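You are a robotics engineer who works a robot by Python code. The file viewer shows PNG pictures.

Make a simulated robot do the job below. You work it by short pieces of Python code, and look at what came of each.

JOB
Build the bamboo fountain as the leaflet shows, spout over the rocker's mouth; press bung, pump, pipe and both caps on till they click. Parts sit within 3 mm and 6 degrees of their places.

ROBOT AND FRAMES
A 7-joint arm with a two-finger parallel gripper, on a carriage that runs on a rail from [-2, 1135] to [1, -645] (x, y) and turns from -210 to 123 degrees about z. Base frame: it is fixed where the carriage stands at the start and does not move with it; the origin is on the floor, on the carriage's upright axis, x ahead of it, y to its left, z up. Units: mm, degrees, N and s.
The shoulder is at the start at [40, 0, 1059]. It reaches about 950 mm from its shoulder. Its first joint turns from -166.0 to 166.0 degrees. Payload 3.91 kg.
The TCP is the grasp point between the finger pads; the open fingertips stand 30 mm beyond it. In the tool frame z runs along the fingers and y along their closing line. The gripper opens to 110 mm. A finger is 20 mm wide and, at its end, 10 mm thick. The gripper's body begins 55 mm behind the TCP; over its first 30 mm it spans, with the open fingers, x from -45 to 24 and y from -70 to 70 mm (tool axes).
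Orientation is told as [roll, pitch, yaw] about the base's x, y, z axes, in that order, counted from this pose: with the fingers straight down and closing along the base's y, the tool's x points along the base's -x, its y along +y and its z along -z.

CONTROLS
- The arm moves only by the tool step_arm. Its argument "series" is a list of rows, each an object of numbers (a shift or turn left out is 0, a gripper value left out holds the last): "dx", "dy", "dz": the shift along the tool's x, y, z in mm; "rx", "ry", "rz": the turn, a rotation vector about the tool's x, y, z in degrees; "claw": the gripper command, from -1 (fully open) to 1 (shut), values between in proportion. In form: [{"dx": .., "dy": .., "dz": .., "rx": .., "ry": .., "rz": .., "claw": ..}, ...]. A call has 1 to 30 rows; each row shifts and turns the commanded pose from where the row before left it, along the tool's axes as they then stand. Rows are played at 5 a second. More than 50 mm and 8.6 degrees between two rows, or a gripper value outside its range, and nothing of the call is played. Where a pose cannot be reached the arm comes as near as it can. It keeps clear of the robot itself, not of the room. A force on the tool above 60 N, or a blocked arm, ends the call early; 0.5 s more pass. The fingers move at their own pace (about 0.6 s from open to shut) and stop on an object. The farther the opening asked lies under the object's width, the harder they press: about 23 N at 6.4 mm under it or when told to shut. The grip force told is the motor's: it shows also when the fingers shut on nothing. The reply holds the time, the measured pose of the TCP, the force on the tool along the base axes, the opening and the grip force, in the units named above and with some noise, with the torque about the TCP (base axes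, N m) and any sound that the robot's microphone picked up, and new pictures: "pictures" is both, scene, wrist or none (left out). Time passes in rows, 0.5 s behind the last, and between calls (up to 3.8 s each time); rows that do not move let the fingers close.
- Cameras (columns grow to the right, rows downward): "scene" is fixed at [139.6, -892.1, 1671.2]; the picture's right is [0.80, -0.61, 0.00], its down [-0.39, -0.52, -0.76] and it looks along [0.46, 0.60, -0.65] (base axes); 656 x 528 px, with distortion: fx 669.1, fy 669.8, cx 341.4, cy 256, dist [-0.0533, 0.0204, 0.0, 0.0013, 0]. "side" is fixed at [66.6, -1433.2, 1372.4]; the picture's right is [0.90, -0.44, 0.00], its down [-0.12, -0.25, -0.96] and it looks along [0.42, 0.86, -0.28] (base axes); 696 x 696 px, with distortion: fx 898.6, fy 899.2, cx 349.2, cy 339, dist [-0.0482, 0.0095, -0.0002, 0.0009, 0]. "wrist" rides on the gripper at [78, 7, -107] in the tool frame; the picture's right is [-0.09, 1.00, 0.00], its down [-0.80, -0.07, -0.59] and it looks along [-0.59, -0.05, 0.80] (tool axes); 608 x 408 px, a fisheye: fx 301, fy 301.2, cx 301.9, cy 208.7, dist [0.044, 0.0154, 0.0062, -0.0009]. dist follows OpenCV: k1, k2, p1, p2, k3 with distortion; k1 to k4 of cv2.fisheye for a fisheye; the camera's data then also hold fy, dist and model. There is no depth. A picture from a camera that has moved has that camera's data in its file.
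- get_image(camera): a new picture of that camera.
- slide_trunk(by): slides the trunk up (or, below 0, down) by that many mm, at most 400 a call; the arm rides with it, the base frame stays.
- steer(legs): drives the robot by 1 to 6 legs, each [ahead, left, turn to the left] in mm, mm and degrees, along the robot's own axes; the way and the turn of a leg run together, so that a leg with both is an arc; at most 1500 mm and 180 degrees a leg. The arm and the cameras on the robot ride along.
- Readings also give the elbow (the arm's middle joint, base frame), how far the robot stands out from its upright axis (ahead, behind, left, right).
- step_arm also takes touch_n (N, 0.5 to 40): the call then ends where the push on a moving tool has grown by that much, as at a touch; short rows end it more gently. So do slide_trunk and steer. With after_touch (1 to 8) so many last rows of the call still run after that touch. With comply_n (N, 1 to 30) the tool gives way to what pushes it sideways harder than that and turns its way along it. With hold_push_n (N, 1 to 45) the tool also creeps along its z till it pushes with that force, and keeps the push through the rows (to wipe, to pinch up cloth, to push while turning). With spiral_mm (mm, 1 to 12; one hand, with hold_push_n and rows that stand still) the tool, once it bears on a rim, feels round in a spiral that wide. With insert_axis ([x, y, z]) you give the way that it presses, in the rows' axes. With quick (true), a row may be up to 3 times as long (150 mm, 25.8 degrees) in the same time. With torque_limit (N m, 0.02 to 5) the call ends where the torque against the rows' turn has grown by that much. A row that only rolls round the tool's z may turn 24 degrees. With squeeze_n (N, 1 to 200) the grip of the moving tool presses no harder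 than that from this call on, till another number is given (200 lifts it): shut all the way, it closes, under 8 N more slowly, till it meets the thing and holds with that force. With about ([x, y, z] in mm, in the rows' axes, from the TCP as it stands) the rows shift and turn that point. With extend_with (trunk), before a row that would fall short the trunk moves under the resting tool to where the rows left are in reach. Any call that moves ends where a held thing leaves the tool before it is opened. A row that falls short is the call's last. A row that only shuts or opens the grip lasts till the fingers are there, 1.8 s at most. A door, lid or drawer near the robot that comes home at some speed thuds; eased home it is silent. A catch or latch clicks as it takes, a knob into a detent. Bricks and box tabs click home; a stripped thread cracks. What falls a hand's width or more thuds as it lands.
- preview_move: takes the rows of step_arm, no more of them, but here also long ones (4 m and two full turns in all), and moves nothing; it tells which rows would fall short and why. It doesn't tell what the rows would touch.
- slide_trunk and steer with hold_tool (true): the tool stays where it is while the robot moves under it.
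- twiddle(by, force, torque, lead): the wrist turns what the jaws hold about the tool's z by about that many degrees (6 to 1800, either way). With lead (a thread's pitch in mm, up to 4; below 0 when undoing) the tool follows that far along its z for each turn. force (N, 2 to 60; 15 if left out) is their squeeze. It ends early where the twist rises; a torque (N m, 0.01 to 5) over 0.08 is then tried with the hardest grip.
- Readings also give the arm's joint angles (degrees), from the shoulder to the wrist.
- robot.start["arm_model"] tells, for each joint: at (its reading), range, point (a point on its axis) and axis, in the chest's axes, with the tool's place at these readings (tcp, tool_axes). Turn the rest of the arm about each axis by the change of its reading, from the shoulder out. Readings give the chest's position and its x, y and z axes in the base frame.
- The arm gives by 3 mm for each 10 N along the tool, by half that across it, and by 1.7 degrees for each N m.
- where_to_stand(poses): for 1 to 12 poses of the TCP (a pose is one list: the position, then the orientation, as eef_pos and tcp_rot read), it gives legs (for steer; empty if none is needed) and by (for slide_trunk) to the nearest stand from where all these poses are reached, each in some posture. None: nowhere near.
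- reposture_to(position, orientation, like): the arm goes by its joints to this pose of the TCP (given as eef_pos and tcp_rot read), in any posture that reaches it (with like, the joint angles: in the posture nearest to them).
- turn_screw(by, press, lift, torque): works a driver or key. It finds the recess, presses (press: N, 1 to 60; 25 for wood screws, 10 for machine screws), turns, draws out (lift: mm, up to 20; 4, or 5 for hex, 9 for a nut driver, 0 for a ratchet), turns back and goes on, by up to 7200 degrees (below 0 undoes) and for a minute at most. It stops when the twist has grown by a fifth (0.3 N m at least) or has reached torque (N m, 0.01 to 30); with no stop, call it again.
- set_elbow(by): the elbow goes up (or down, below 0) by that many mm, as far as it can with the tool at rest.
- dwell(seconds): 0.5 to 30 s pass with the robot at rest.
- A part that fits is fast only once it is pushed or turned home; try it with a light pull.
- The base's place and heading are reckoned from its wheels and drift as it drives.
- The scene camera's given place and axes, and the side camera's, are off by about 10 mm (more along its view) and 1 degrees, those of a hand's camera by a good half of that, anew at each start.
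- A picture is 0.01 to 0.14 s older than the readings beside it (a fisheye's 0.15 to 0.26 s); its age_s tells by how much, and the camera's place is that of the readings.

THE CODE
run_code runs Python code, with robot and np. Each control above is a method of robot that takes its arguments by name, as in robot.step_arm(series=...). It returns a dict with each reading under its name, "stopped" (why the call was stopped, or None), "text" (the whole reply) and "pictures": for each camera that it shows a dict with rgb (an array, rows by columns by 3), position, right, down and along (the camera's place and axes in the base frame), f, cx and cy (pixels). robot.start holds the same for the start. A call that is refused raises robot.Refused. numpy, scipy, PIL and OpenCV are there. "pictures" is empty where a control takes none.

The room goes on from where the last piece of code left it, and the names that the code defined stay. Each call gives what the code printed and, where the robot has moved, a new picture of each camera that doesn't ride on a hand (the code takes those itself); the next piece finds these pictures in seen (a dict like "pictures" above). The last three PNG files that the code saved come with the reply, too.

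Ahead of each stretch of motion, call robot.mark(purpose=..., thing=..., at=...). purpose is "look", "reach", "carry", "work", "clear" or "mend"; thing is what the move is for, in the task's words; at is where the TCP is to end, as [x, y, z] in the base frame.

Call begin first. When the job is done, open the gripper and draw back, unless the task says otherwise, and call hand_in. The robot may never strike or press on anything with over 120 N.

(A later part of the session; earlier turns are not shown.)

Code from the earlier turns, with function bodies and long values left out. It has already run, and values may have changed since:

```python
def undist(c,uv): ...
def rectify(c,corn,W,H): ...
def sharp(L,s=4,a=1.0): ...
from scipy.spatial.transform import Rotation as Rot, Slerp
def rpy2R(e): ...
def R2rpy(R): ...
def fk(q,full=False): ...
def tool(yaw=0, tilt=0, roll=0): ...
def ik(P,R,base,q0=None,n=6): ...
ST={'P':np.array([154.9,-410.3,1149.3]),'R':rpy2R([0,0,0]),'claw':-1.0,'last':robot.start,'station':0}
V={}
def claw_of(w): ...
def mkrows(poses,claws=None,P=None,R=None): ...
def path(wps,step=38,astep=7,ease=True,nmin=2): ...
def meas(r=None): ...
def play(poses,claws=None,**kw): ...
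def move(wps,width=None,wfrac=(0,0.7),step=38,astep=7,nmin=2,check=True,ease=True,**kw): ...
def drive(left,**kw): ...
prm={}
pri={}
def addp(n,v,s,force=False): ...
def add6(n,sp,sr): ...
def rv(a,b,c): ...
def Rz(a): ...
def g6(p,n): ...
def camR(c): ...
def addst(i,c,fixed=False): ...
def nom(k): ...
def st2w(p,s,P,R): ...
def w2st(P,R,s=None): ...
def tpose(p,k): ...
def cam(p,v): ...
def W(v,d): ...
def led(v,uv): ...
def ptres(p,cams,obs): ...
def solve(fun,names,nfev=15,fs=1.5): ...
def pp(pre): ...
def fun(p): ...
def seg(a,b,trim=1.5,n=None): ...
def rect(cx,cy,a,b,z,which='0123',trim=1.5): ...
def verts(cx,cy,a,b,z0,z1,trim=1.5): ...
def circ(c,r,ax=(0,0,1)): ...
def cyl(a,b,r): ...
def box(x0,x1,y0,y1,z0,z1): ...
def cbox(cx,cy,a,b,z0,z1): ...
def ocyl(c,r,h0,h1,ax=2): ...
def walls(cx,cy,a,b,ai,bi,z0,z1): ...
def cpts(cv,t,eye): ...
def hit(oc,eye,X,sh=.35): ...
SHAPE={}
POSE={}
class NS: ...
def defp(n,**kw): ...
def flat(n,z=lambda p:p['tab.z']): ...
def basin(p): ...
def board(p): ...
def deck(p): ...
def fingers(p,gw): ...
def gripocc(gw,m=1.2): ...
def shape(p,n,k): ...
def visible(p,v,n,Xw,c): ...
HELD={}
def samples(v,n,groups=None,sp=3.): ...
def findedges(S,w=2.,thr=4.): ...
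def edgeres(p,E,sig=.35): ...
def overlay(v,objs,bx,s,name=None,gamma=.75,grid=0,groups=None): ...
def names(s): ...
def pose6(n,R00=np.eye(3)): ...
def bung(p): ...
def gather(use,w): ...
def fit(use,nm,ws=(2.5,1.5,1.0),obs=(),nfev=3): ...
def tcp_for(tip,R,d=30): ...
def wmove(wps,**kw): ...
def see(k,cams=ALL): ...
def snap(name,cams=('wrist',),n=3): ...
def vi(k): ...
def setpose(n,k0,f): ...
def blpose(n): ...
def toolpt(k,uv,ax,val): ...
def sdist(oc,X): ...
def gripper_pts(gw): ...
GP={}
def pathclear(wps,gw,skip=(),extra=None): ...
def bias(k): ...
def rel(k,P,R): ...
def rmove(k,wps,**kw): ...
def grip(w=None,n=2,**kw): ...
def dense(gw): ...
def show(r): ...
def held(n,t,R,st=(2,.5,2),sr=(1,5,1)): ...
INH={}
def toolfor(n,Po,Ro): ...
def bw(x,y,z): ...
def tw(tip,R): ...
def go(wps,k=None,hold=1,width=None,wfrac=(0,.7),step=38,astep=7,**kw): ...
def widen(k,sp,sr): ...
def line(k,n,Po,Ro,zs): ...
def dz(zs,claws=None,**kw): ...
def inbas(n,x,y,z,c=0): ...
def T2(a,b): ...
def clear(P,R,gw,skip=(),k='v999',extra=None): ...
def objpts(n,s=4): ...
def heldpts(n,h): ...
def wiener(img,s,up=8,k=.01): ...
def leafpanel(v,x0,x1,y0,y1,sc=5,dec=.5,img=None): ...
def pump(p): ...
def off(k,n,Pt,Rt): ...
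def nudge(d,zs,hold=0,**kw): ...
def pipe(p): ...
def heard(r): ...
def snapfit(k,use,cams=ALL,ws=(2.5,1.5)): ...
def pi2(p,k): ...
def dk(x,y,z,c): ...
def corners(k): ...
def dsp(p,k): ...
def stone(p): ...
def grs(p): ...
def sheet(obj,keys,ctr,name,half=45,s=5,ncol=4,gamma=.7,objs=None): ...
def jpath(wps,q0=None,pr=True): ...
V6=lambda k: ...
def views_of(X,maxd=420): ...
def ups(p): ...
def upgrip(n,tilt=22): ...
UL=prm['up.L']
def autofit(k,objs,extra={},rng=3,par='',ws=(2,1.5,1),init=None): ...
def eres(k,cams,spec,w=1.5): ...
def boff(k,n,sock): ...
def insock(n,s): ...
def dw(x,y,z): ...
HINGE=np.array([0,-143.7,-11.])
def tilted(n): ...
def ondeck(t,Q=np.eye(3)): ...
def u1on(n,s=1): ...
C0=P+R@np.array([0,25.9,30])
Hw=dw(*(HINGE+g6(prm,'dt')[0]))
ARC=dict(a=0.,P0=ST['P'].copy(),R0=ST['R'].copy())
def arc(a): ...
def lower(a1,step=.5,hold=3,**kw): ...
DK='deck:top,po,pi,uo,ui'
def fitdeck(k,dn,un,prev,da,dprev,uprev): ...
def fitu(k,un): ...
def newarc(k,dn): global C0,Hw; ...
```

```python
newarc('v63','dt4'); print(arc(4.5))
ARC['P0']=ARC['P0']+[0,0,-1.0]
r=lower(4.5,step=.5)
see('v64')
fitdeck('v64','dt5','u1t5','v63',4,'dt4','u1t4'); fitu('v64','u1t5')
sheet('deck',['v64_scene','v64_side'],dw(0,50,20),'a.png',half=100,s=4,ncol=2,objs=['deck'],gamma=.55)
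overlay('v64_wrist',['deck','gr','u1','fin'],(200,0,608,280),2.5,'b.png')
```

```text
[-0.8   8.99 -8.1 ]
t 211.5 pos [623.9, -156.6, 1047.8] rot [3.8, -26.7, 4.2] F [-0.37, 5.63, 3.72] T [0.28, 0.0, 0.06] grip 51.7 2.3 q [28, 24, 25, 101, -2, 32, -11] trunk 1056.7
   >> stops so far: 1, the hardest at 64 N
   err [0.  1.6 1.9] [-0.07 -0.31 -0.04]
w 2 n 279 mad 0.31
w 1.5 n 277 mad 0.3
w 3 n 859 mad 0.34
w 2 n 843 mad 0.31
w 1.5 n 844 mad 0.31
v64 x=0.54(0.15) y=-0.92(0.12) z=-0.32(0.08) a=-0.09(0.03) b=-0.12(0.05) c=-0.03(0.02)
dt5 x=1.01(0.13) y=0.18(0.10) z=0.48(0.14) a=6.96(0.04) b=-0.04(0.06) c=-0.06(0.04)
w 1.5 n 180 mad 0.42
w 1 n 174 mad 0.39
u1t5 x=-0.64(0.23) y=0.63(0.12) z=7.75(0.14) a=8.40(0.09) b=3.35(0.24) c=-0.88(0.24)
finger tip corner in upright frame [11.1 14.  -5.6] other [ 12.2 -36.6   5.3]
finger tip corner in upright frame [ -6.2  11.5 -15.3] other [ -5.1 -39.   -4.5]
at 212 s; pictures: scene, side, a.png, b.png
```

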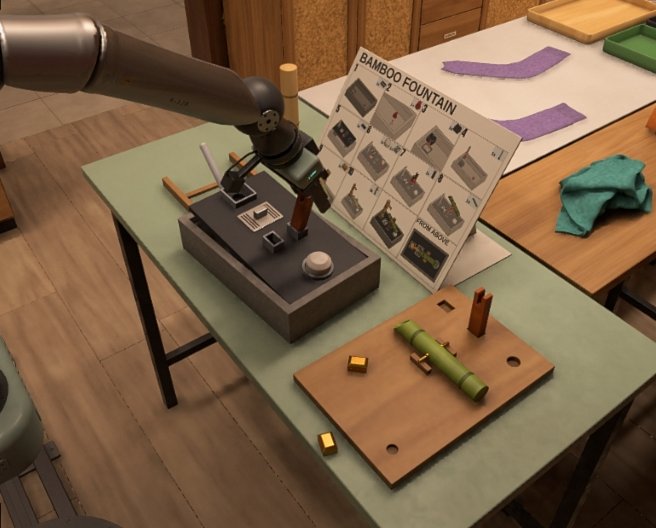

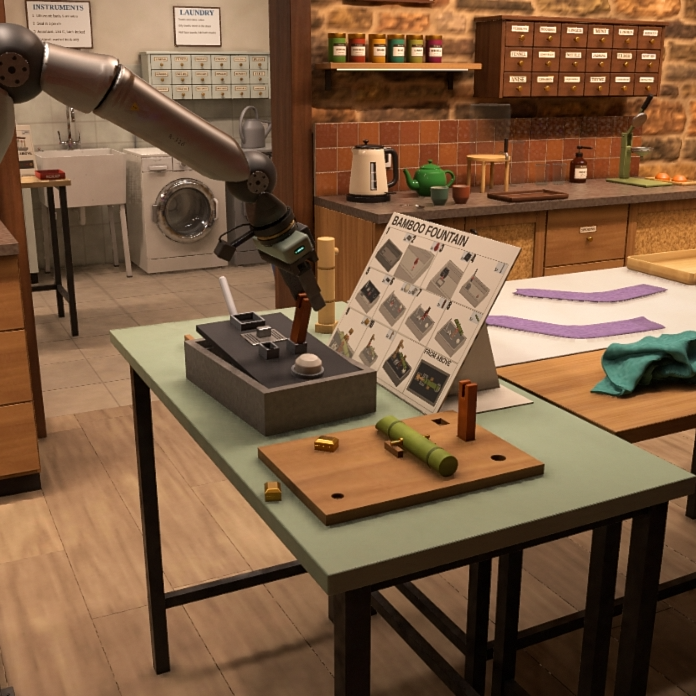

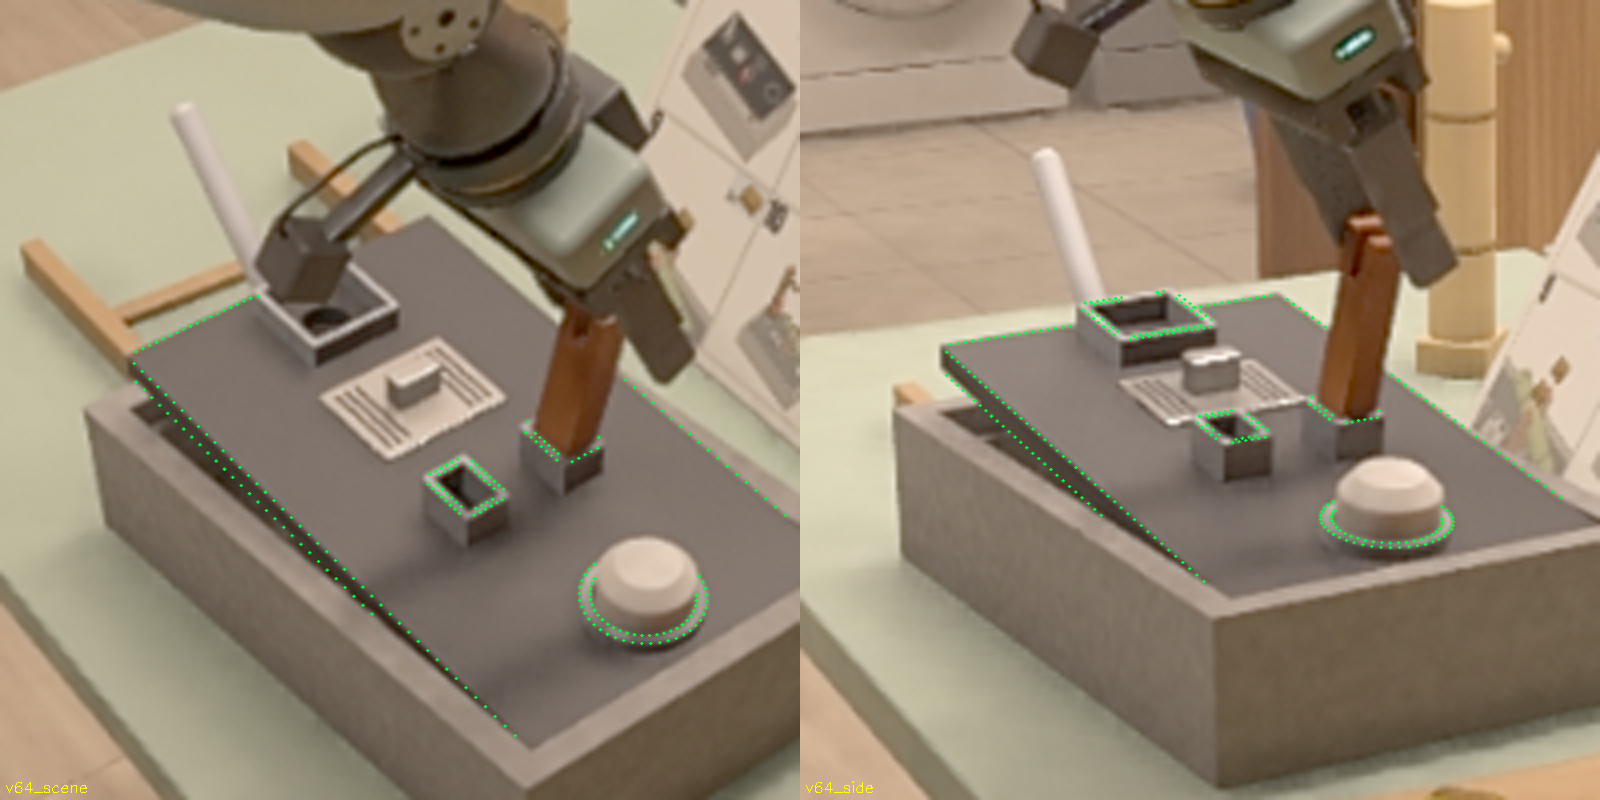

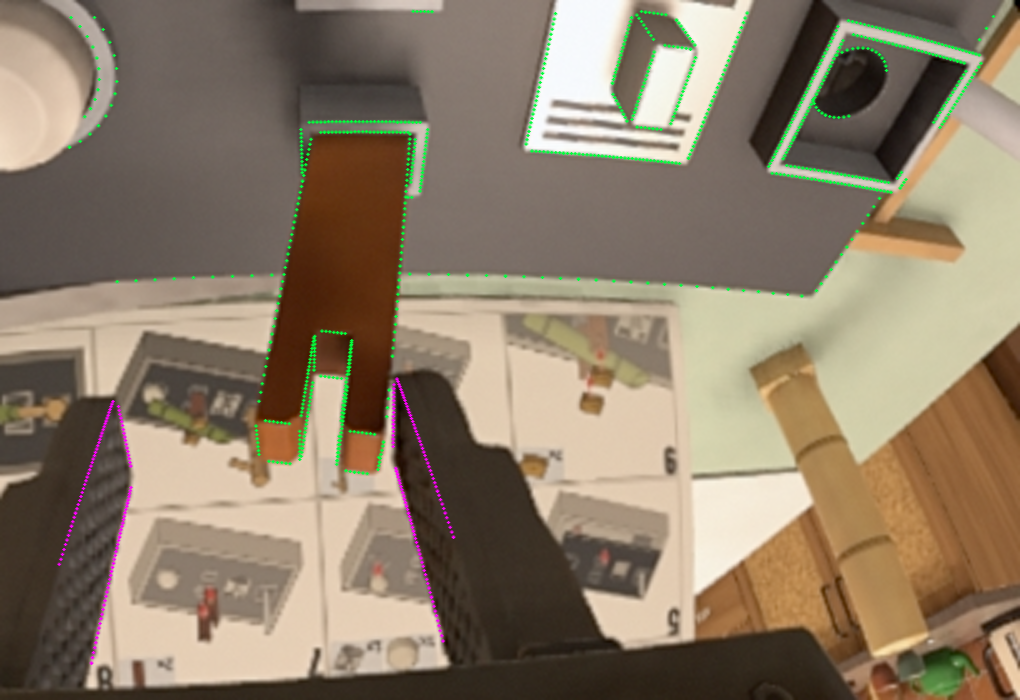

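```python
P0=ST['P'].copy(); R=ST['R']
r=play([(P0+np.array([-0.09*y,y,0.1*y]),R) for y in [1,2,3,4,5,6,6,6,6]])
see('v65')
fitdeck('v65','dt6','u1t6','v64',0,'dt5','u1t5'); fitu('v65','u1t6')
sheet('deck',['v65_scene','v65_side'],dw(0,50,20),'a.png',half=100,s=4,ncol=2,objs=['deck'],gamma=.55)
overlay('v65_wrist',['deck','gr','u1','fin'],(200,0,608,280),2.5,'b.png')
```

```text
t 213.4 pos [623.7, -153.5, 1046.2] rot [3.4, -26.5, 4.3] F [-0.25, 2.36, 0.06] T [0.07, 0.0, 0.0] grip 51.1 0.8 q [28, 23, 25, 102, -2, 31, -10] trunk 1056.7
   >> stops so far: 1, the hardest at 64 N
   err [ 0.4 -1.3 -0.3] [-0.44 -0.13 -0.12]
w 2 n 280 mad 0.3
w 1.5 n 278 mad 0.3
w 3 n 868 mad 0.34
w 2 n 865 mad 0.33
w 1.5 n 860 mad 0.32
v65 x=0.31(0.14) y=-1.07(0.12) z=0.01(0.08) a=0.02(0.03) b=-0.11(0.05) c=-0.09(0.02)
dt6 x=0.83(0.13) y=0.20(0.10) z=0.64(0.14) a=6.79(0.04) b=-0.06(0.06) c=-0.09(0.04)
w 1.5 n 182 mad 0.48
w 1 n 170 mad 0.44
u1t6 x=-0.53(0.23) y=0.43(0.12) z=7.93(0.13) a=6.86(0.09) b=3.27(0.23) c=-0.92(0.23)
finger tip corner in upright frame [11.1 14.  -7.2] other [ 12.2 -36.2   2.3]
finger tip corner in upright frame [ -6.2  11.8 -16.9] other [ -5.1 -38.4  -7.4]
at 213 s; pictures: scene, side, a.png, b.png
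```

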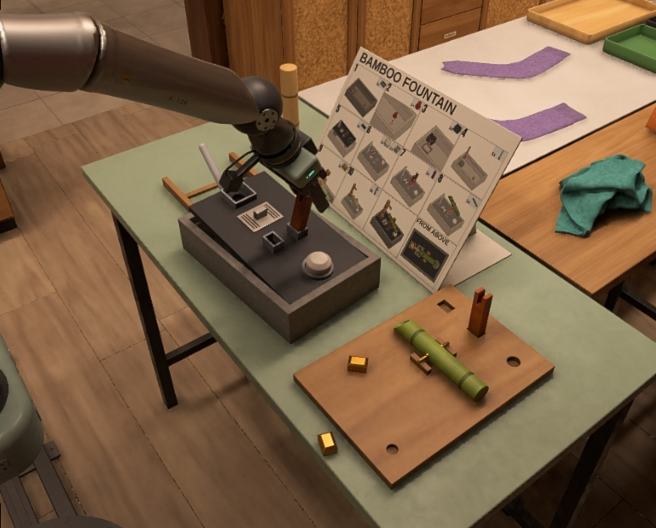

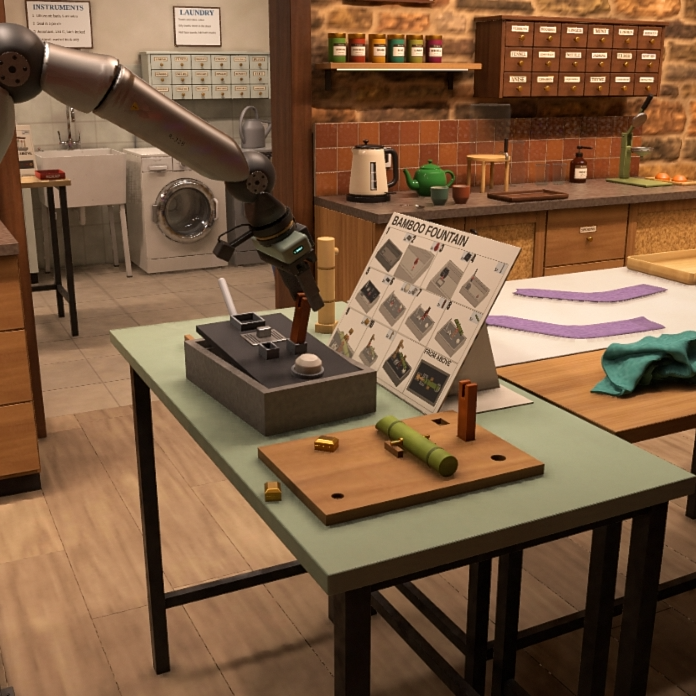

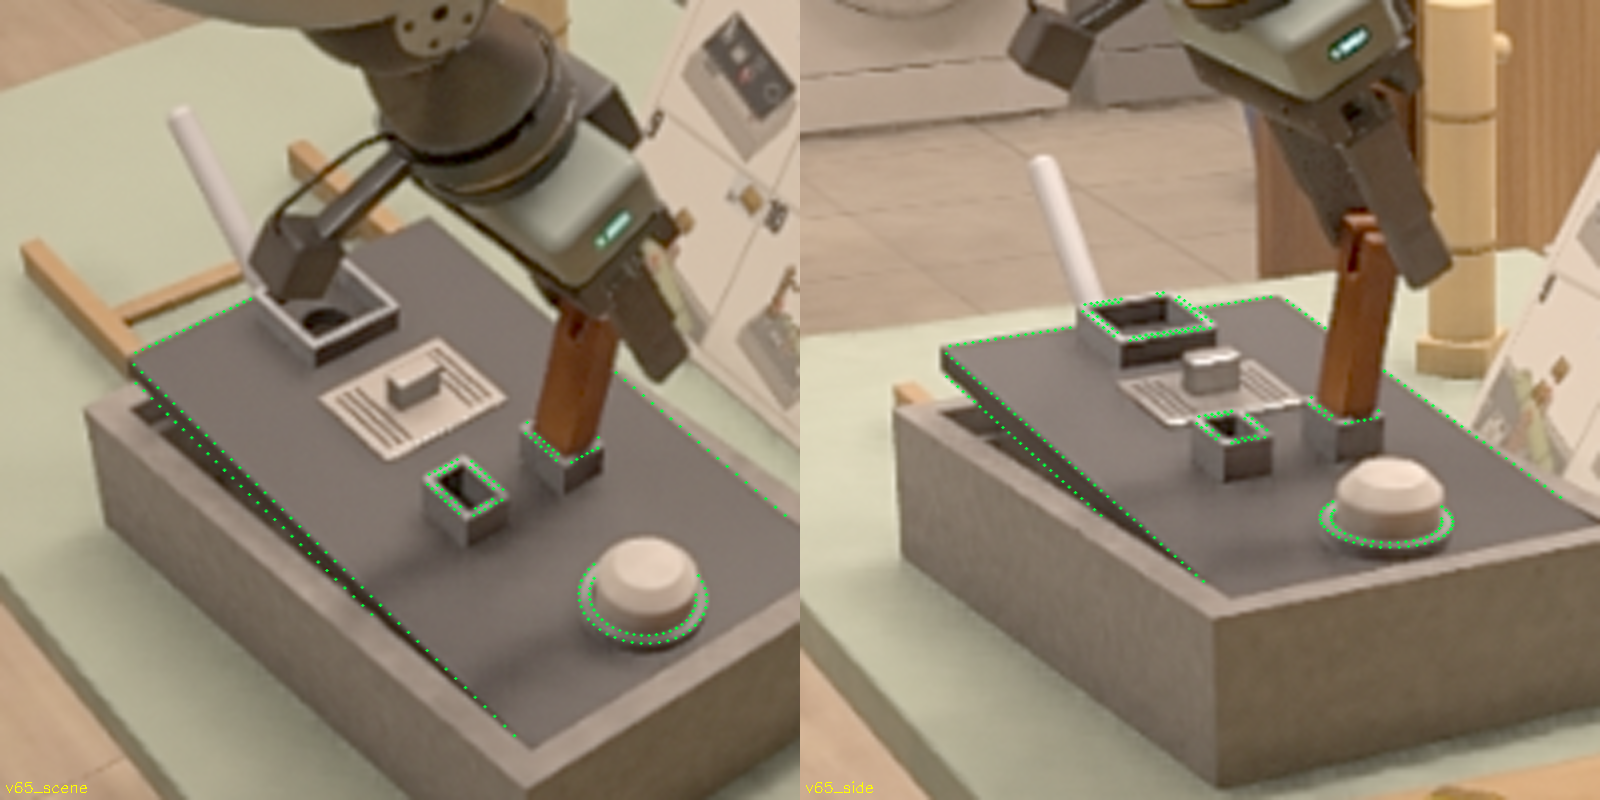

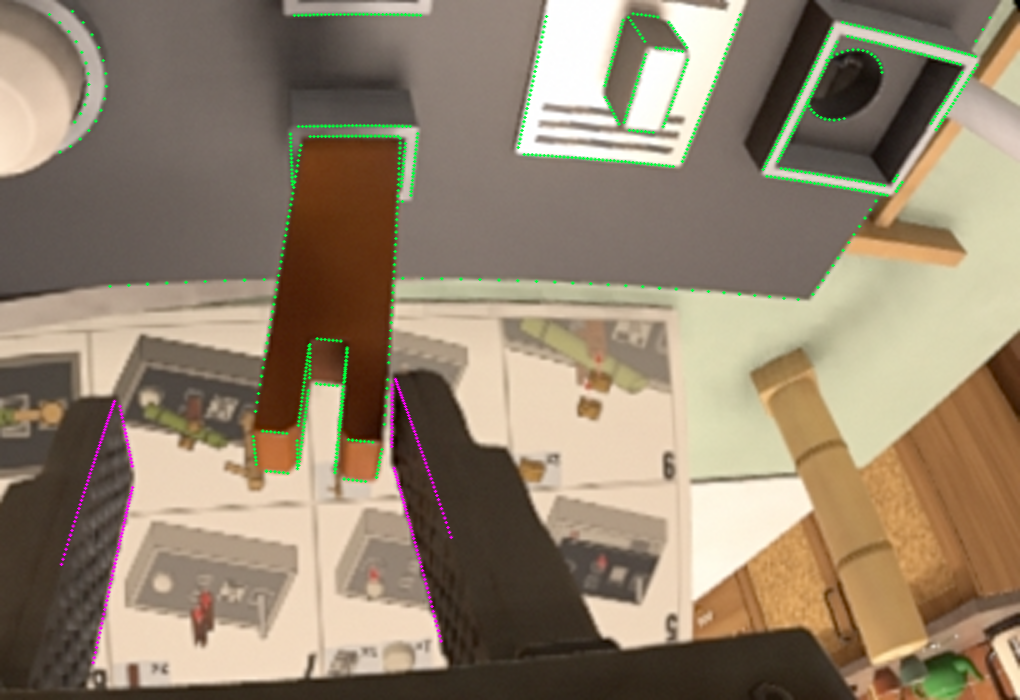

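```python
P0=ST['P'].copy(); R=ST['R']
r=play([(P0+np.array([-0.09*y,y,-0.1*y]),R) for y in [1,2,3,4,5,6,7.5,9,9,9,9]])
see('v66')
fitdeck('v66','dt7','u1t7','v65',0,'dt6','u1t6'); prm['u1t7.z']=4; prm['u1t7.a']=4.; fitu('v66','u1t7')
sheet('deck',['v66_scene','v66_side'],dw(0,50,20),'a.png',half=100,s=4,ncol=2,objs=['deck'],gamma=.55)
overlay('v66_wrist',['deck','gr','u1','fin'],(200,0,608,280),2.5,'b.png')
```

```text
t 215.7 pos [621.9, -144.8, 1045.2] rot [3.2, -26.5, 4.3] F [0.17, -0.23, 0.01] T [-0.02, -0.02, -0.01] grip 50.3 0.1 q [26, 23, 24, 102, -3, 31, -8] trunk 1056.7
   >> stops so far: 1, the hardest at 64 N
   err [-0.6 -1.6 -0.4] [-0.62 -0.15 -0.21]
w 2 n 282 mad 0.33
w 1.5 n 278 mad 0.31
w 3 n 866 mad 0.35
w 2 n 860 mad 0.31
w 1.5 n 857 mad 0.31
v66 x=1.25(0.14) y=-1.32(0.13) z=-0.20(0.08) a=-0.00(0.03) b=-0.16(0.05) c=-0.08(0.02)
dt7 x=0.83(0.13) y=0.14(0.10) z=0.59(0.14) a=6.60(0.04) b=-0.04(0.06) c=-0.11(0.04)
w 1.5 n 187 mad 0.44
w 1 n 179 mad 0.41
u1t7 x=-0.52(0.25) y=0.01(0.12) z=2.26(0.13) a=0.89(0.09) b=-0.15(0.21) c=-0.63(0.22)
finger tip corner in upright frame [17.3 13.1 -3.8] other [ 18.4 -37.    0.3]
finger tip corner in upright frame [ -0.6  12.  -12.7] other [  0.5 -38.1  -8.6]
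at 216 s; pictures: scene, side, a.png, b.png
```

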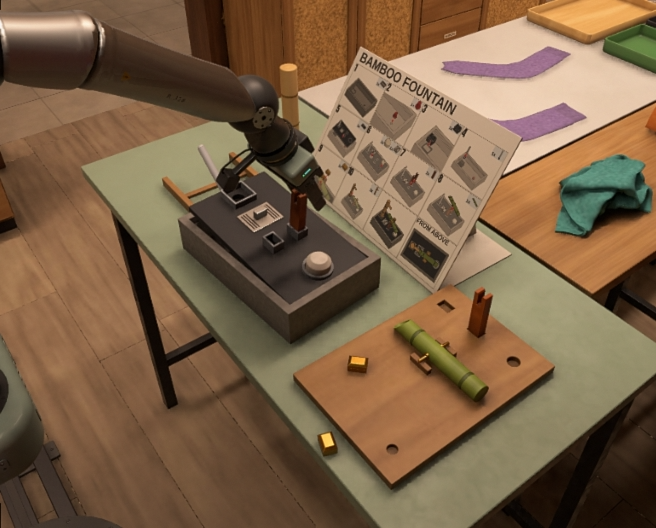

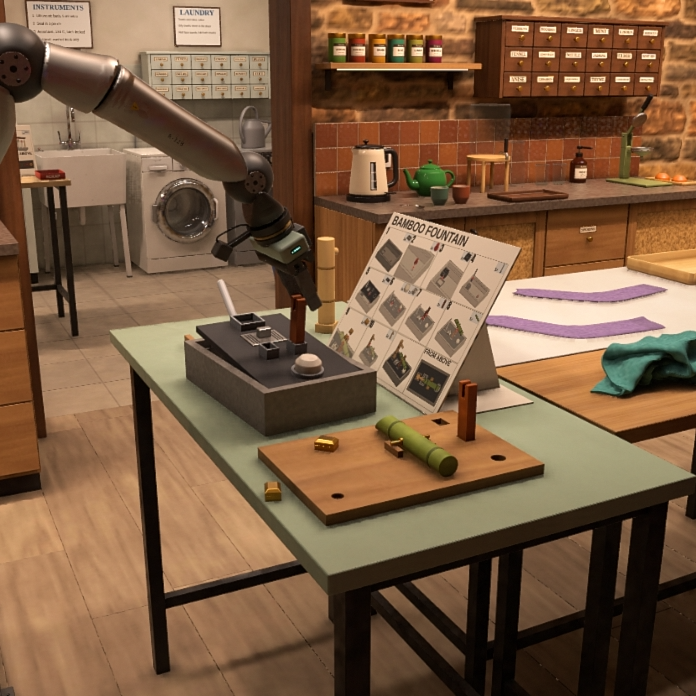

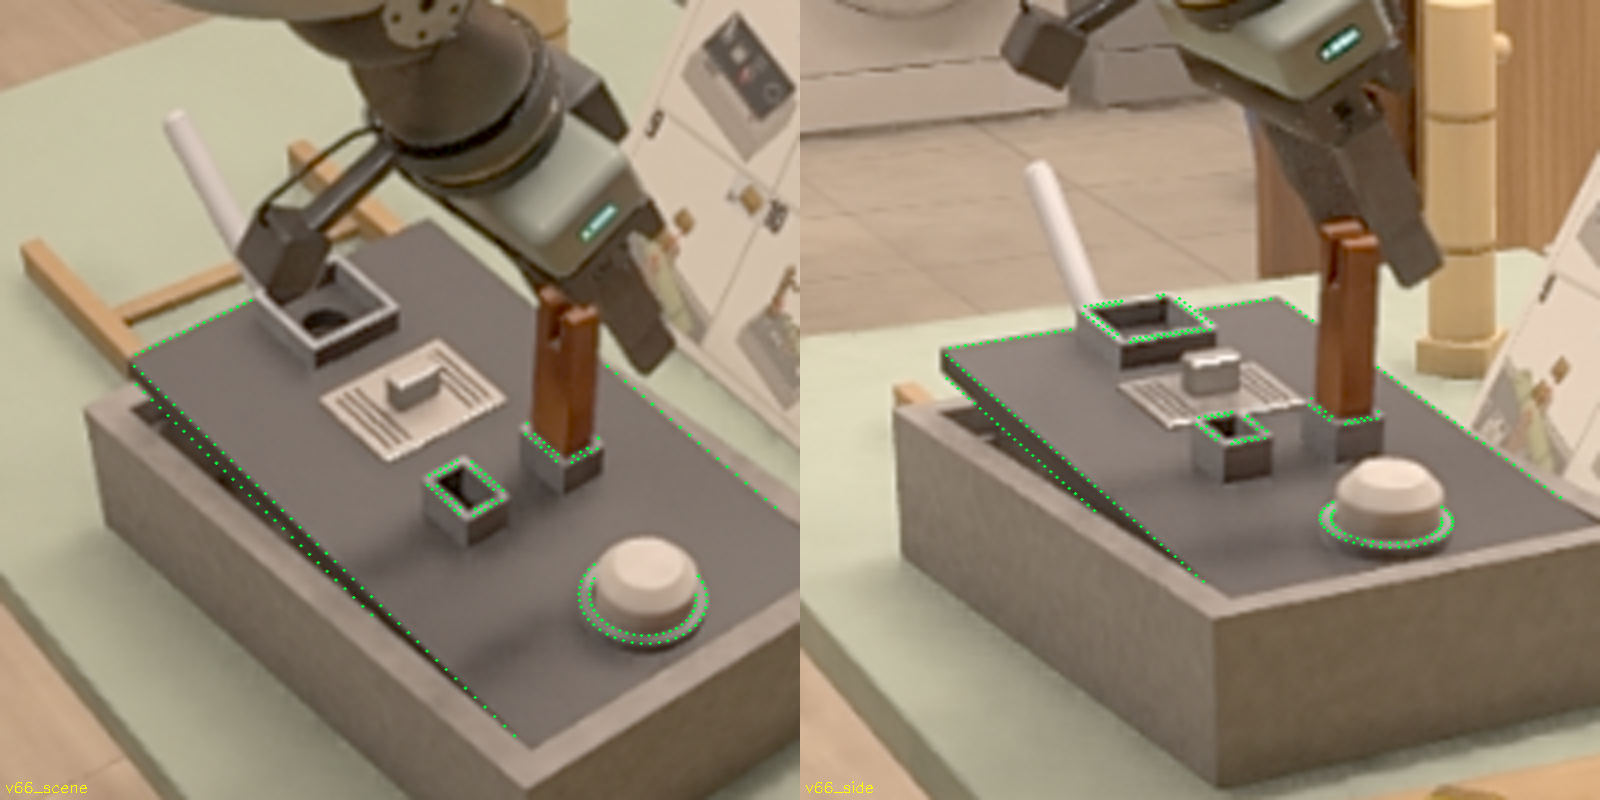

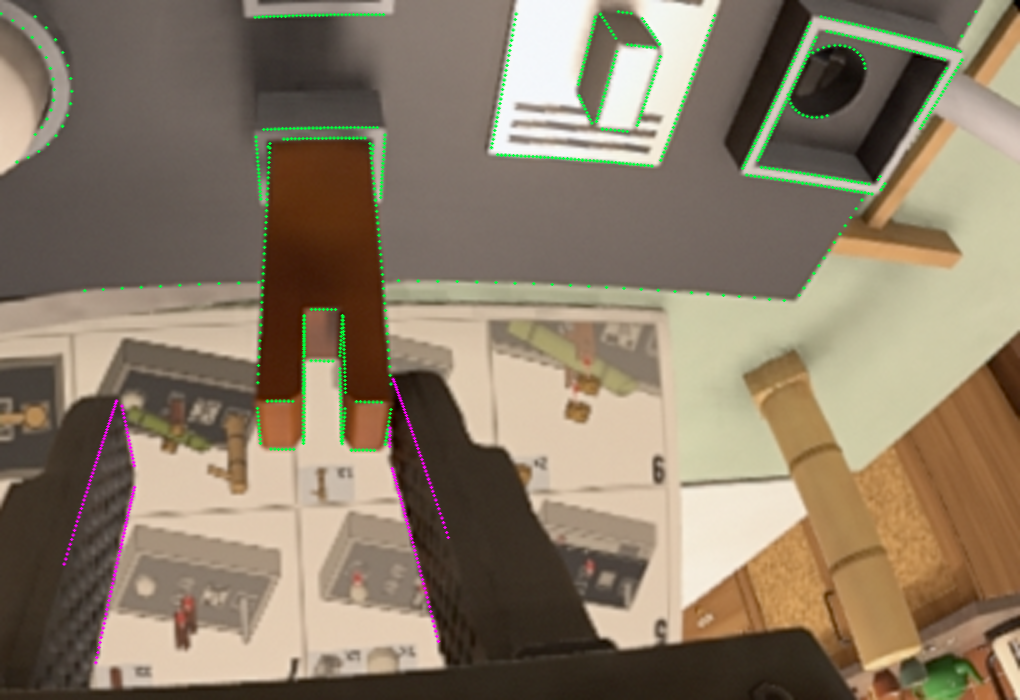

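```python
def lagged(poses,sub=4,tau=.12):
    # the arm's smoothing: cuts corners
    P=ST['P'].copy(); R=Rot.from_matrix(ST['R']); Pp,Rp=P.copy(),R; out=[]; dt=.2/sub
    for Pn,Rn in poses+[poses[-1]]*2:
        Rn=Rot.from_matrix(Rn)
        for i in range(1,sub+1):
            a=i/sub; Pt=Pp+(Pn-Pp)*a; Rt=Rp*Rot.from_rotvec(a*(Rp.inv()*Rn).as_rotvec())
            g=1-np.exp(-dt/tau); P=P+(Pt-P)*g; R=R*Rot.from_rotvec(g*(R.inv()*Rt).as_rotvec()); out.append((P.copy(),R.as_matrix()))
        Pp,Rp=np.array(Pn),Rn
    return out
def check(wps,gw,skip=(),extra=None,k=None,step=38,astep=7,tr=None):
    poses=path([w2st(p,R) for p,R in wps],step,astep); out={}; T=[]
    for tau in (.01,.2):
        for P,R in lagged(poses,3,tau):
            P,R=st2w(prm,ST['station'],P,R); c=clear(P,R,gw,skip,extra=extra)
            for a,b in c.items(): out[a]=min(out.get(a,99),b)
            if tr and tau>.1: T.append(c.get(tr,40))
    if tr: print(tr,np.round(T).astype(int).tolist())
    return out
# leaning pump and pipe
defp('pl',x=(587,5),y=(5,10),z=(880,10),a=(-42,8),b=(0,5),c=(5,5))
setpose('pump',66,pose6('pl'))
def pipeon(p,k):
    P,R=POSE['pump'](p,k); return P+R@np.array([0,0,26.94]),R
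setpose('pipe',66,pipeon)
fit({'v66_scene':'pipe:side,top','v66_side':'pipe:side,top'},'pl',ws=(4,3,3,2,1.5)); pp('pl')
sheet('pipe',['v66_scene','v66_side','v66_wrist'],dw(0,180,50),'a.png',half=60,s=4,ncol=3,objs=['pipe'],gamma=.55)
print(np.abs(GP[24]).max(0),GP[24].min(0),GP[24].max(0))
```

```text
w 4 n 45 mad 2.71
w 3 n 44 mad 2.1
w 3 n 44 mad 2.12
w 2 n 37 mad 1.1
w 1.5 n 35 mad 0.92
pl x=584.87(2.49) y=11.02(5.17) z=871.72(3.98) a=-37.82(2.25) b=0.67(1.87) c=4.74(4.74)
[100.  70. 260.] [ -45.  -70. -260.] [100.  70.  30.]
at 216 s; pictures: a.png
```

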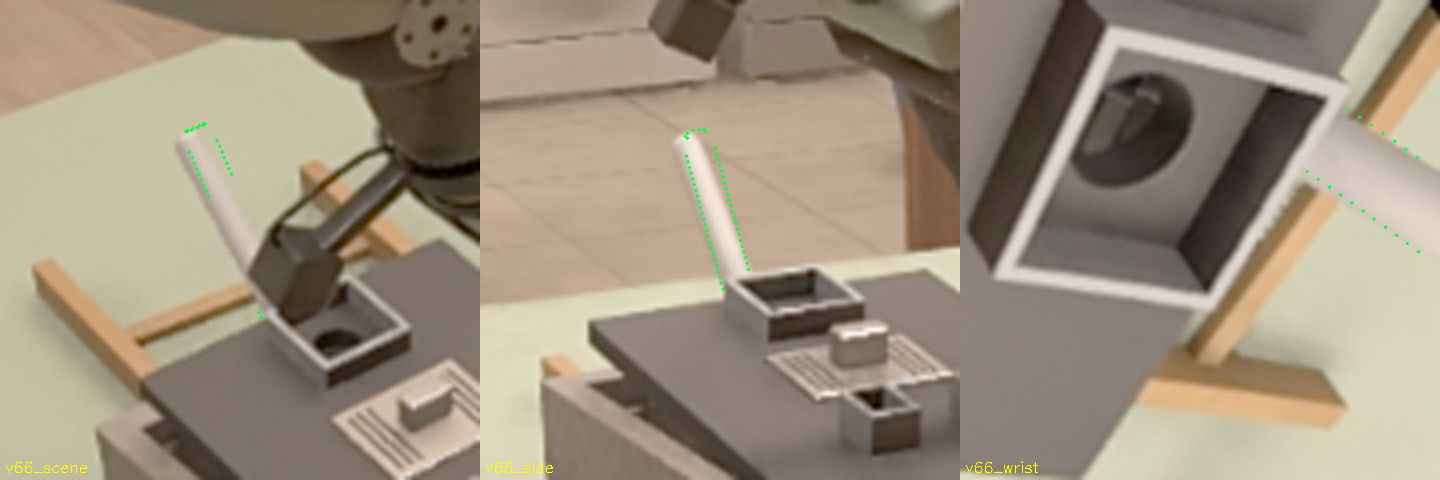

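```python
prm['pl.a']=-42.; prm['pl.y']=3.; prm['pl.z']=882.
fit({'v66_scene':'pipe:side,top','v66_side':'pipe:side,top','v66_wrist':'pipe:side'},'pl',ws=(3,2,1.5)); pp('pl')
Pu,Ru=POSE['u1'](prm,'v66'); Pk,Rk=toolfor('h1',Pu,Ru); P,R=tpose(prm,'v66')
print(P,R2rpy(R),Pk,R2rpy(Rk),Rk.T@(P-Pk))
d=(Rk.T@(P-Pk))[2]
wp=[(Pk+Rk@[-3,0,d],Rk),(Pk,Rk)]
print(check(wp,50,tr='u1',step=10))
r=go(wp,'v66',hold=3,step=10,touch_n=3)
see('v67'); widen('v67',1.5,.2)
for c in 'xyzabc': prm['v67.'+c]=prm['v66.'+c]
fit({'v67_wrist':DK+' gr:ft,ht u1'},V6('v67'),ws=(3,2,1.5,1)); P,R=tpose(prm,'v67'); print(Rk.T@(P-Pk),np.degrees(Rot.from_matrix(Rk.T@R).as_rotvec()))
overlay('v67_wrist',['deck','gr','u1','fin'],(150,0,608,280),2.5,'b.png')
```

```text
w 3 n 57 mad 1.91
w 2 n 54 mad 1.44
w 1.5 n 47 mad 1.19
pl x=586.68(1.31) y=9.47(3.97) z=872.81(3.08) a=-37.82(1.85) b=-0.21(1.73) c=5.07(4.73)
[ 623.61 -145.3  1044.44] [  3.12 -26.64   4.23] [ 620.52 -130.34 1011.38] [  8.41 -26.85   0.61] [-17.55 -10.71 -30.07]
u1 [5, 6, 6, 7, 8, 9, 10, 11, 12, 13, 14, 14, 13, 13, 13, 13, 13, 13, 13, 13, 14, 14, 14, 14, 14, 14, 14]
{'u1': 5.1, 'deck': 33.3}
t 218.5 pos [619.3, -129.8, 1012.0] rot [8.3, -26.6, 0.6] F [0.02, -0.03, -0.32] T [0.02, 0.01, 0.0] grip 50.3 0.0 q [27, 26, 26, 105, 1, 26, -9] trunk 1056.7
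   >> stops so far: 1, the hardest at 64 N
   err [-0.1 -1.6 -0.5] [-0.79 -0.03 -0.38]
w 3 n 616 mad 0.72
w 2 n 594 mad 0.59
w 1.5 n 546 mad 0.56
w 1 n 494 mad 0.5
[-0.93 -0.7  -0.93] [-0.32  0.64  0.15]
at 219 s; pictures: scene, side, b.png
```

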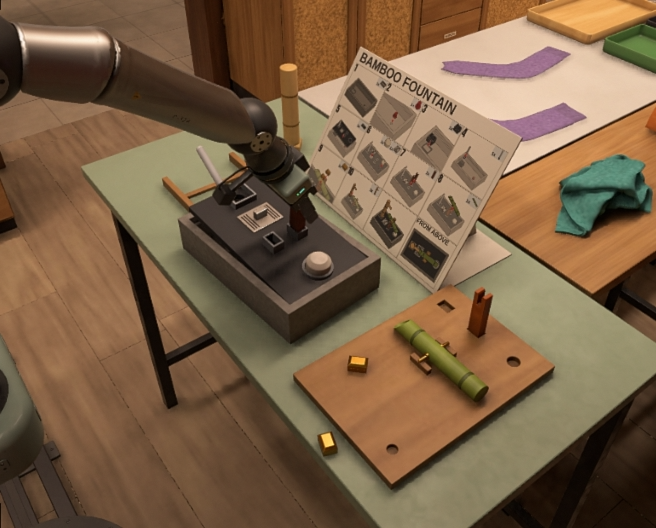

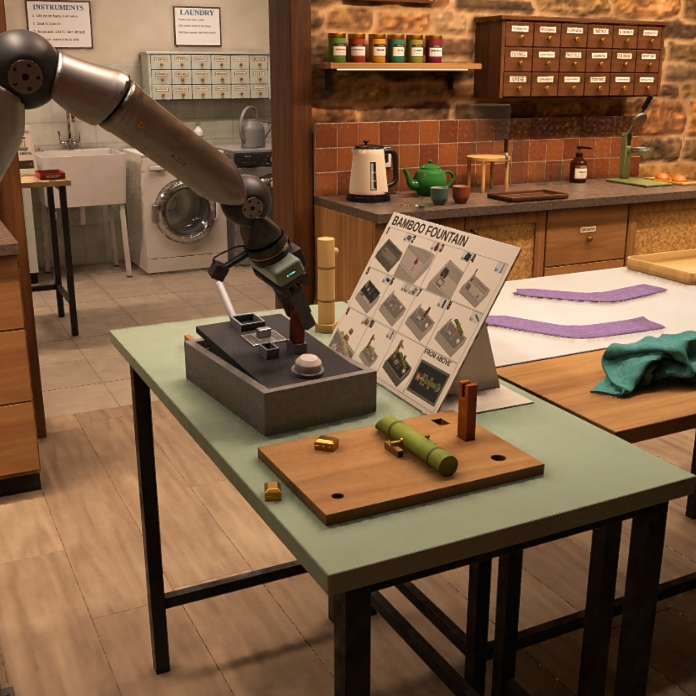

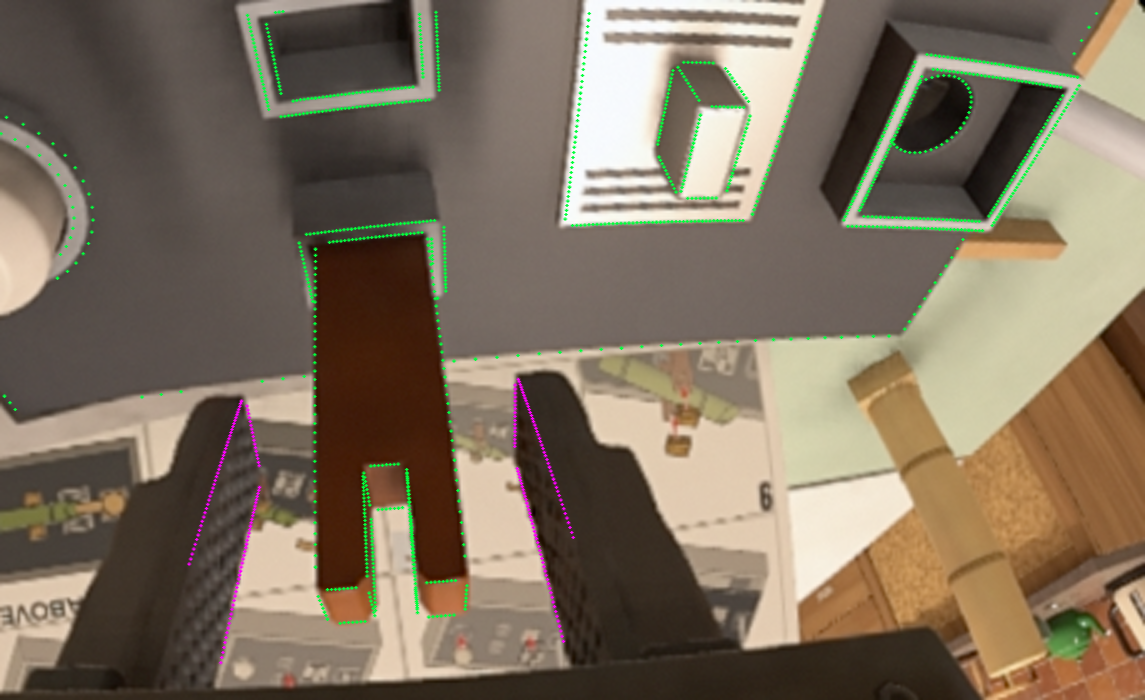

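```python
r=grip(None,2)
P0=ST['P'].copy(); R=ST['R']; up=POSE['deck'](prm,'v67')[1][:,2]
robot.mark(purpose='mend',thing='first upright',at=[757,-359,937])
r=play([(P0+up*z,R) for z in [2,5,9,13,17,22,27,30,30,30]],touch_n=4)
see('v68'); HELD['v68']='u1'; widen('v68',1.5,.2)
t,Q=INH['h1'](prm); setpose('u1',68,held('h1b',t,Q,st=(1.5,.4,1.5),sr=(.4,1.5,.4)))
for c in 'xyzabc': prm['v68.'+c]=prm['v66.'+c]
for c,v in zip('xyzabc',(.5,.5,.5,.3,.1,.1)): pri['dt7.'+c]=(prm['dt7.'+c],v)
autofit('v68',DK+' gr:ft,ht bas',init='v66')
fit({'v68_wrist':'u1','v68_side':'u1:v,bot','v68_scene':'u1:v,bot'},'h1b',ws=(3,2,1.5,1)); pp('h1b')
overlay('v68_wrist',['deck','gr','u1','fin'],(150,0,608,280),2.5,'b.png')
```

```text
t 219.6 pos [619.2, -129.8, 1012.0] rot [8.3, -26.6, 0.6] F [0.15, 0.02, -0.06] T [0.0, 0.01, 0.0] grip 23.4 22.7 q [27, 26, 26, 105, 1, 26, -9] trunk 1056.7
   >> stops so far: 1, the hardest at 64 N
   err [-0.2 -1.6 -0.5] [-0.79 -0.03 -0.38]
t 221.8 pos [619.7, -132.5, 1042.5] rot [8.3, -26.6, 0.6] F [0.02, 0.19, -0.26] T [-0.02, -0.02, 0.0] grip 23.4 22.9 q [28, 24, 27, 103, 2, 30, -10] trunk 1056.7
   >> stops so far: 1, the hardest at 64 N
   err [-0.  -0.8  0.2] [-0.79 -0.03 -0.38]
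[(-355, [1.2, -0.8, -0.3]), (-274, [-1.8, -1.0, -0.2]), (-251, [4.2, -0.5, -0.2]), (-216, [1.6, -3.6, -0.8]), (-108, [4.5, -3.4, -0.7])]
w 2 n 450 mad 0.29
w 1.5 n 446 mad 0.29
w 1 n 440 mad 0.28
v68 x=1.50(0.09) y=-1.13(0.06) z=-0.43(0.05) a=0.12(0.03) b=0.05(0.05) c=-0.10(0.03)
w 3 n 226 mad 0.43
w 2 n 223 mad 0.45
w 1.5 n 217 mad 0.42
w 1 n 211 mad 0.42
h1b x=-12.55(0.16) y=-0.02(0.03) z=-8.51(0.19) a=0.16(0.10) b=0.55(0.13) c=-0.07(0.15)
at 222 s; pictures: scene, side, b.png
```

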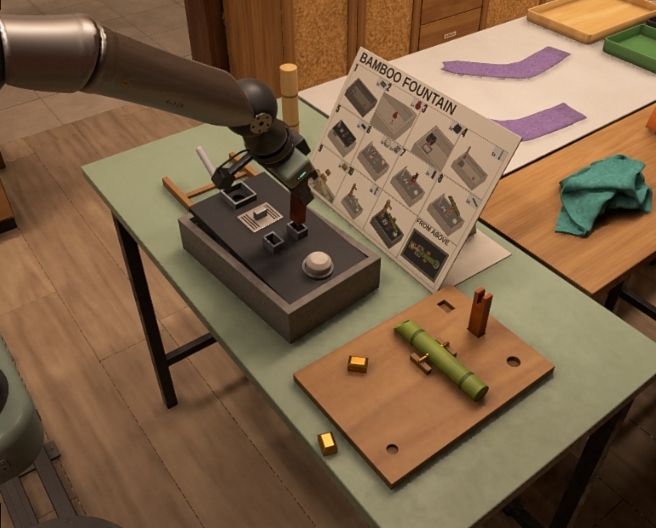

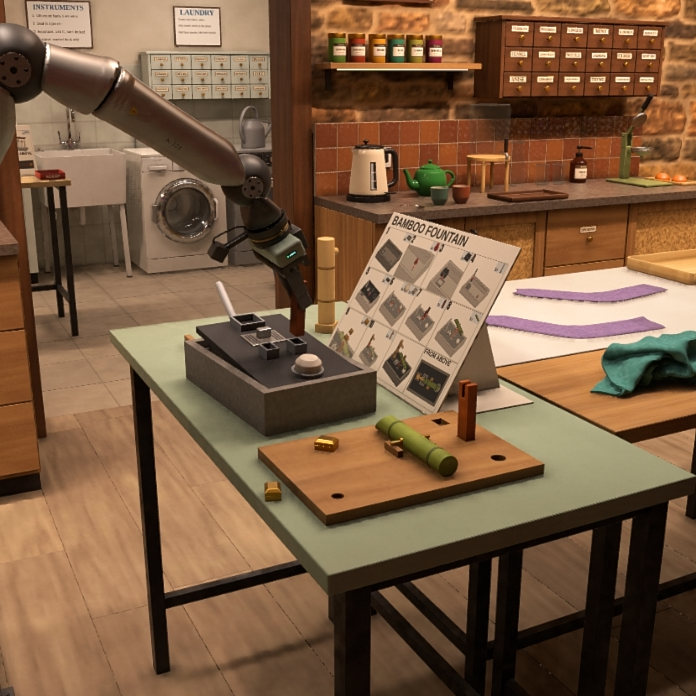

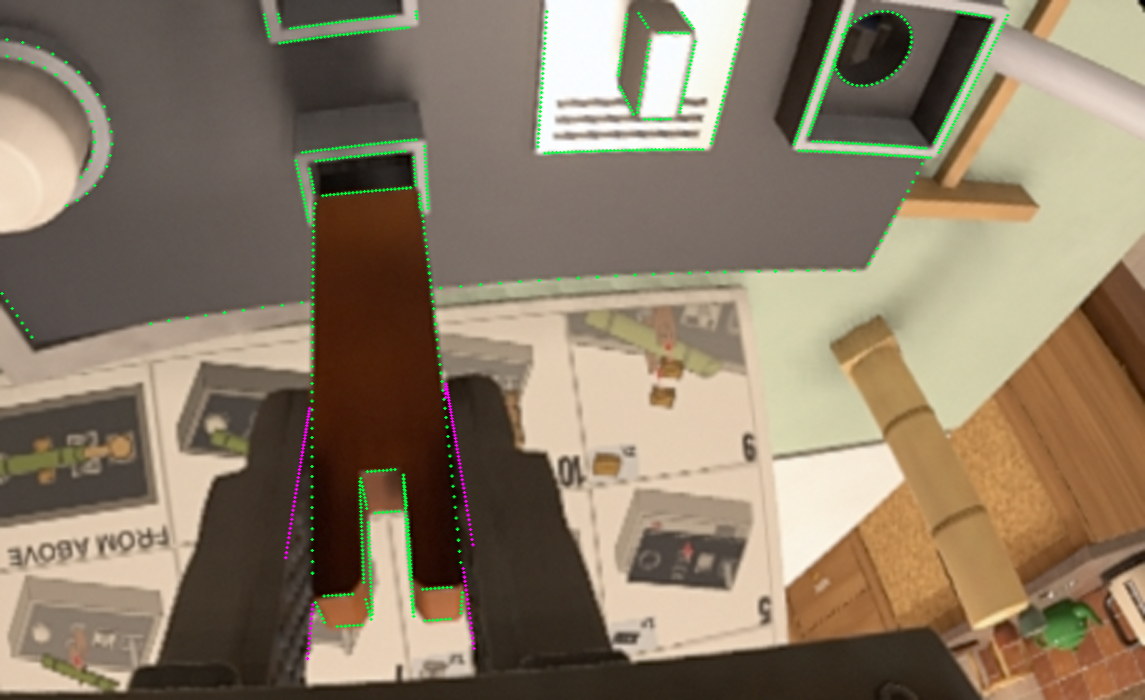

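```python
pp('brd')
BZ=prm['tab.z']+prm['brd.h']
defp('rec',x=(761.4,1),y=(-358.85,1),a=(8.7,1),b=(12.7,1))
SHAPE['rec']=lambda p:({'r':rect(0,0,p['rec.a'],p['rec.b'],0,trim=2)},[box(0,.01,0,.01,-3,-2)])
POSE['rec']=lambda p,k:(np.array([p['rec.x'],p['rec.y'],BZ+.05]),Rz(p['brd.c']))
fit({'v56_wrist':'rec','v60_wrist':'rec','v61_wrist':'rec','v62_wrist':'rec'},'rec',ws=(2,1.5,1)); pp('rec')
recP=lambda: np.array([prm['rec.x'],prm['rec.y'],BZ+UL]); Rrec=Rz(prm['brd.c'])
Pp,Rp=toolfor('h1b',recP(),Rrec); P,R=tpose(prm,'v68'); print(Pp,R2rpy(Rp))
wp=[(P+[3,-6,18],R),(np.array([690,-250,1050.]),tool(2,26.5,-2)),(Pp+[-10,10,60],Rp),(Pp+[0,0,6],Rp)]
c1=check(wp,24,skip=('u1','rec')); c2=check(wp,24,skip=('u1','rec'),extra=heldpts('u1','h1b')); print(c1,c2)
```

```text
brd x=641.53 y=-438.71 c=0.11 a=164.87 b=114.96 h=15.43
w 2 n 0 mad nan
w 1.5 n 0 mad nan
w 1 n 0 mad nan
rec x=761.40(1.00) y=-358.85(1.00) a=8.70(1.00) b=12.70(1.00)
[ 754.21 -358.81  945.13] [  0.22 -27.54   0.09]
{'u2': 31.0, 'leaf': 38.9} {'deck': 15.1, 'brd': 6.0, 'leaf': 29.4, 'table': 21.4}
at 222 s; pictures: none, as the robot has not moved
```

```python
r=go(wp,None,hold=4)
see('v69'); HELD['v69']='u1'; widen('v69',1.5,.2)
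autofit('v69','u2 brd',init='v55',rng=0)
off('v69','u1',recP(),Rrec)
overlay('v69_wrist',['u1','u2','rec','brd'],(200,0,400,200),5,'a.png')
sheet('u1',['v69_scene','v69_side'],recP()-[0,0,UL-5],'b.png',half=25,s=14,ncol=2,objs=['u1','rec'])
```

```text
t 224.9 pos [754.2, -363.4, 950.3] rot [-0.6, -27.5, 0.2] F [-0.12, -0.17, -0.03] T [0.0, 0.03, -0.02] grip 23.4 23.0 q [31, 55, 18, 62, -6, 39, -20] trunk 1056.7
   >> stops so far: 1, the hardest at 64 N
   err [-0.4 -3.3 -0.7] [-0.72  0.04 -0.25]
[(-185, [0.2, -1.4, -0.3])]
w 2 n 218 mad 0.21
w 1.5 n 211 mad 0.2
w 1 n 207 mad 0.2
v69 x=-0.06(0.18) y=-1.32(0.09) z=-0.28(0.07) a=0.09(0.04) b=-0.19(0.07) c=0.05(0.09)
v69 offset [-0.45 -5.09  5.63] rot [-0.73 -0.18 -0.25] bias [-0.4  -5.23 -0.39]
at 225 s; pictures: scene, side, a.png, b.png
```

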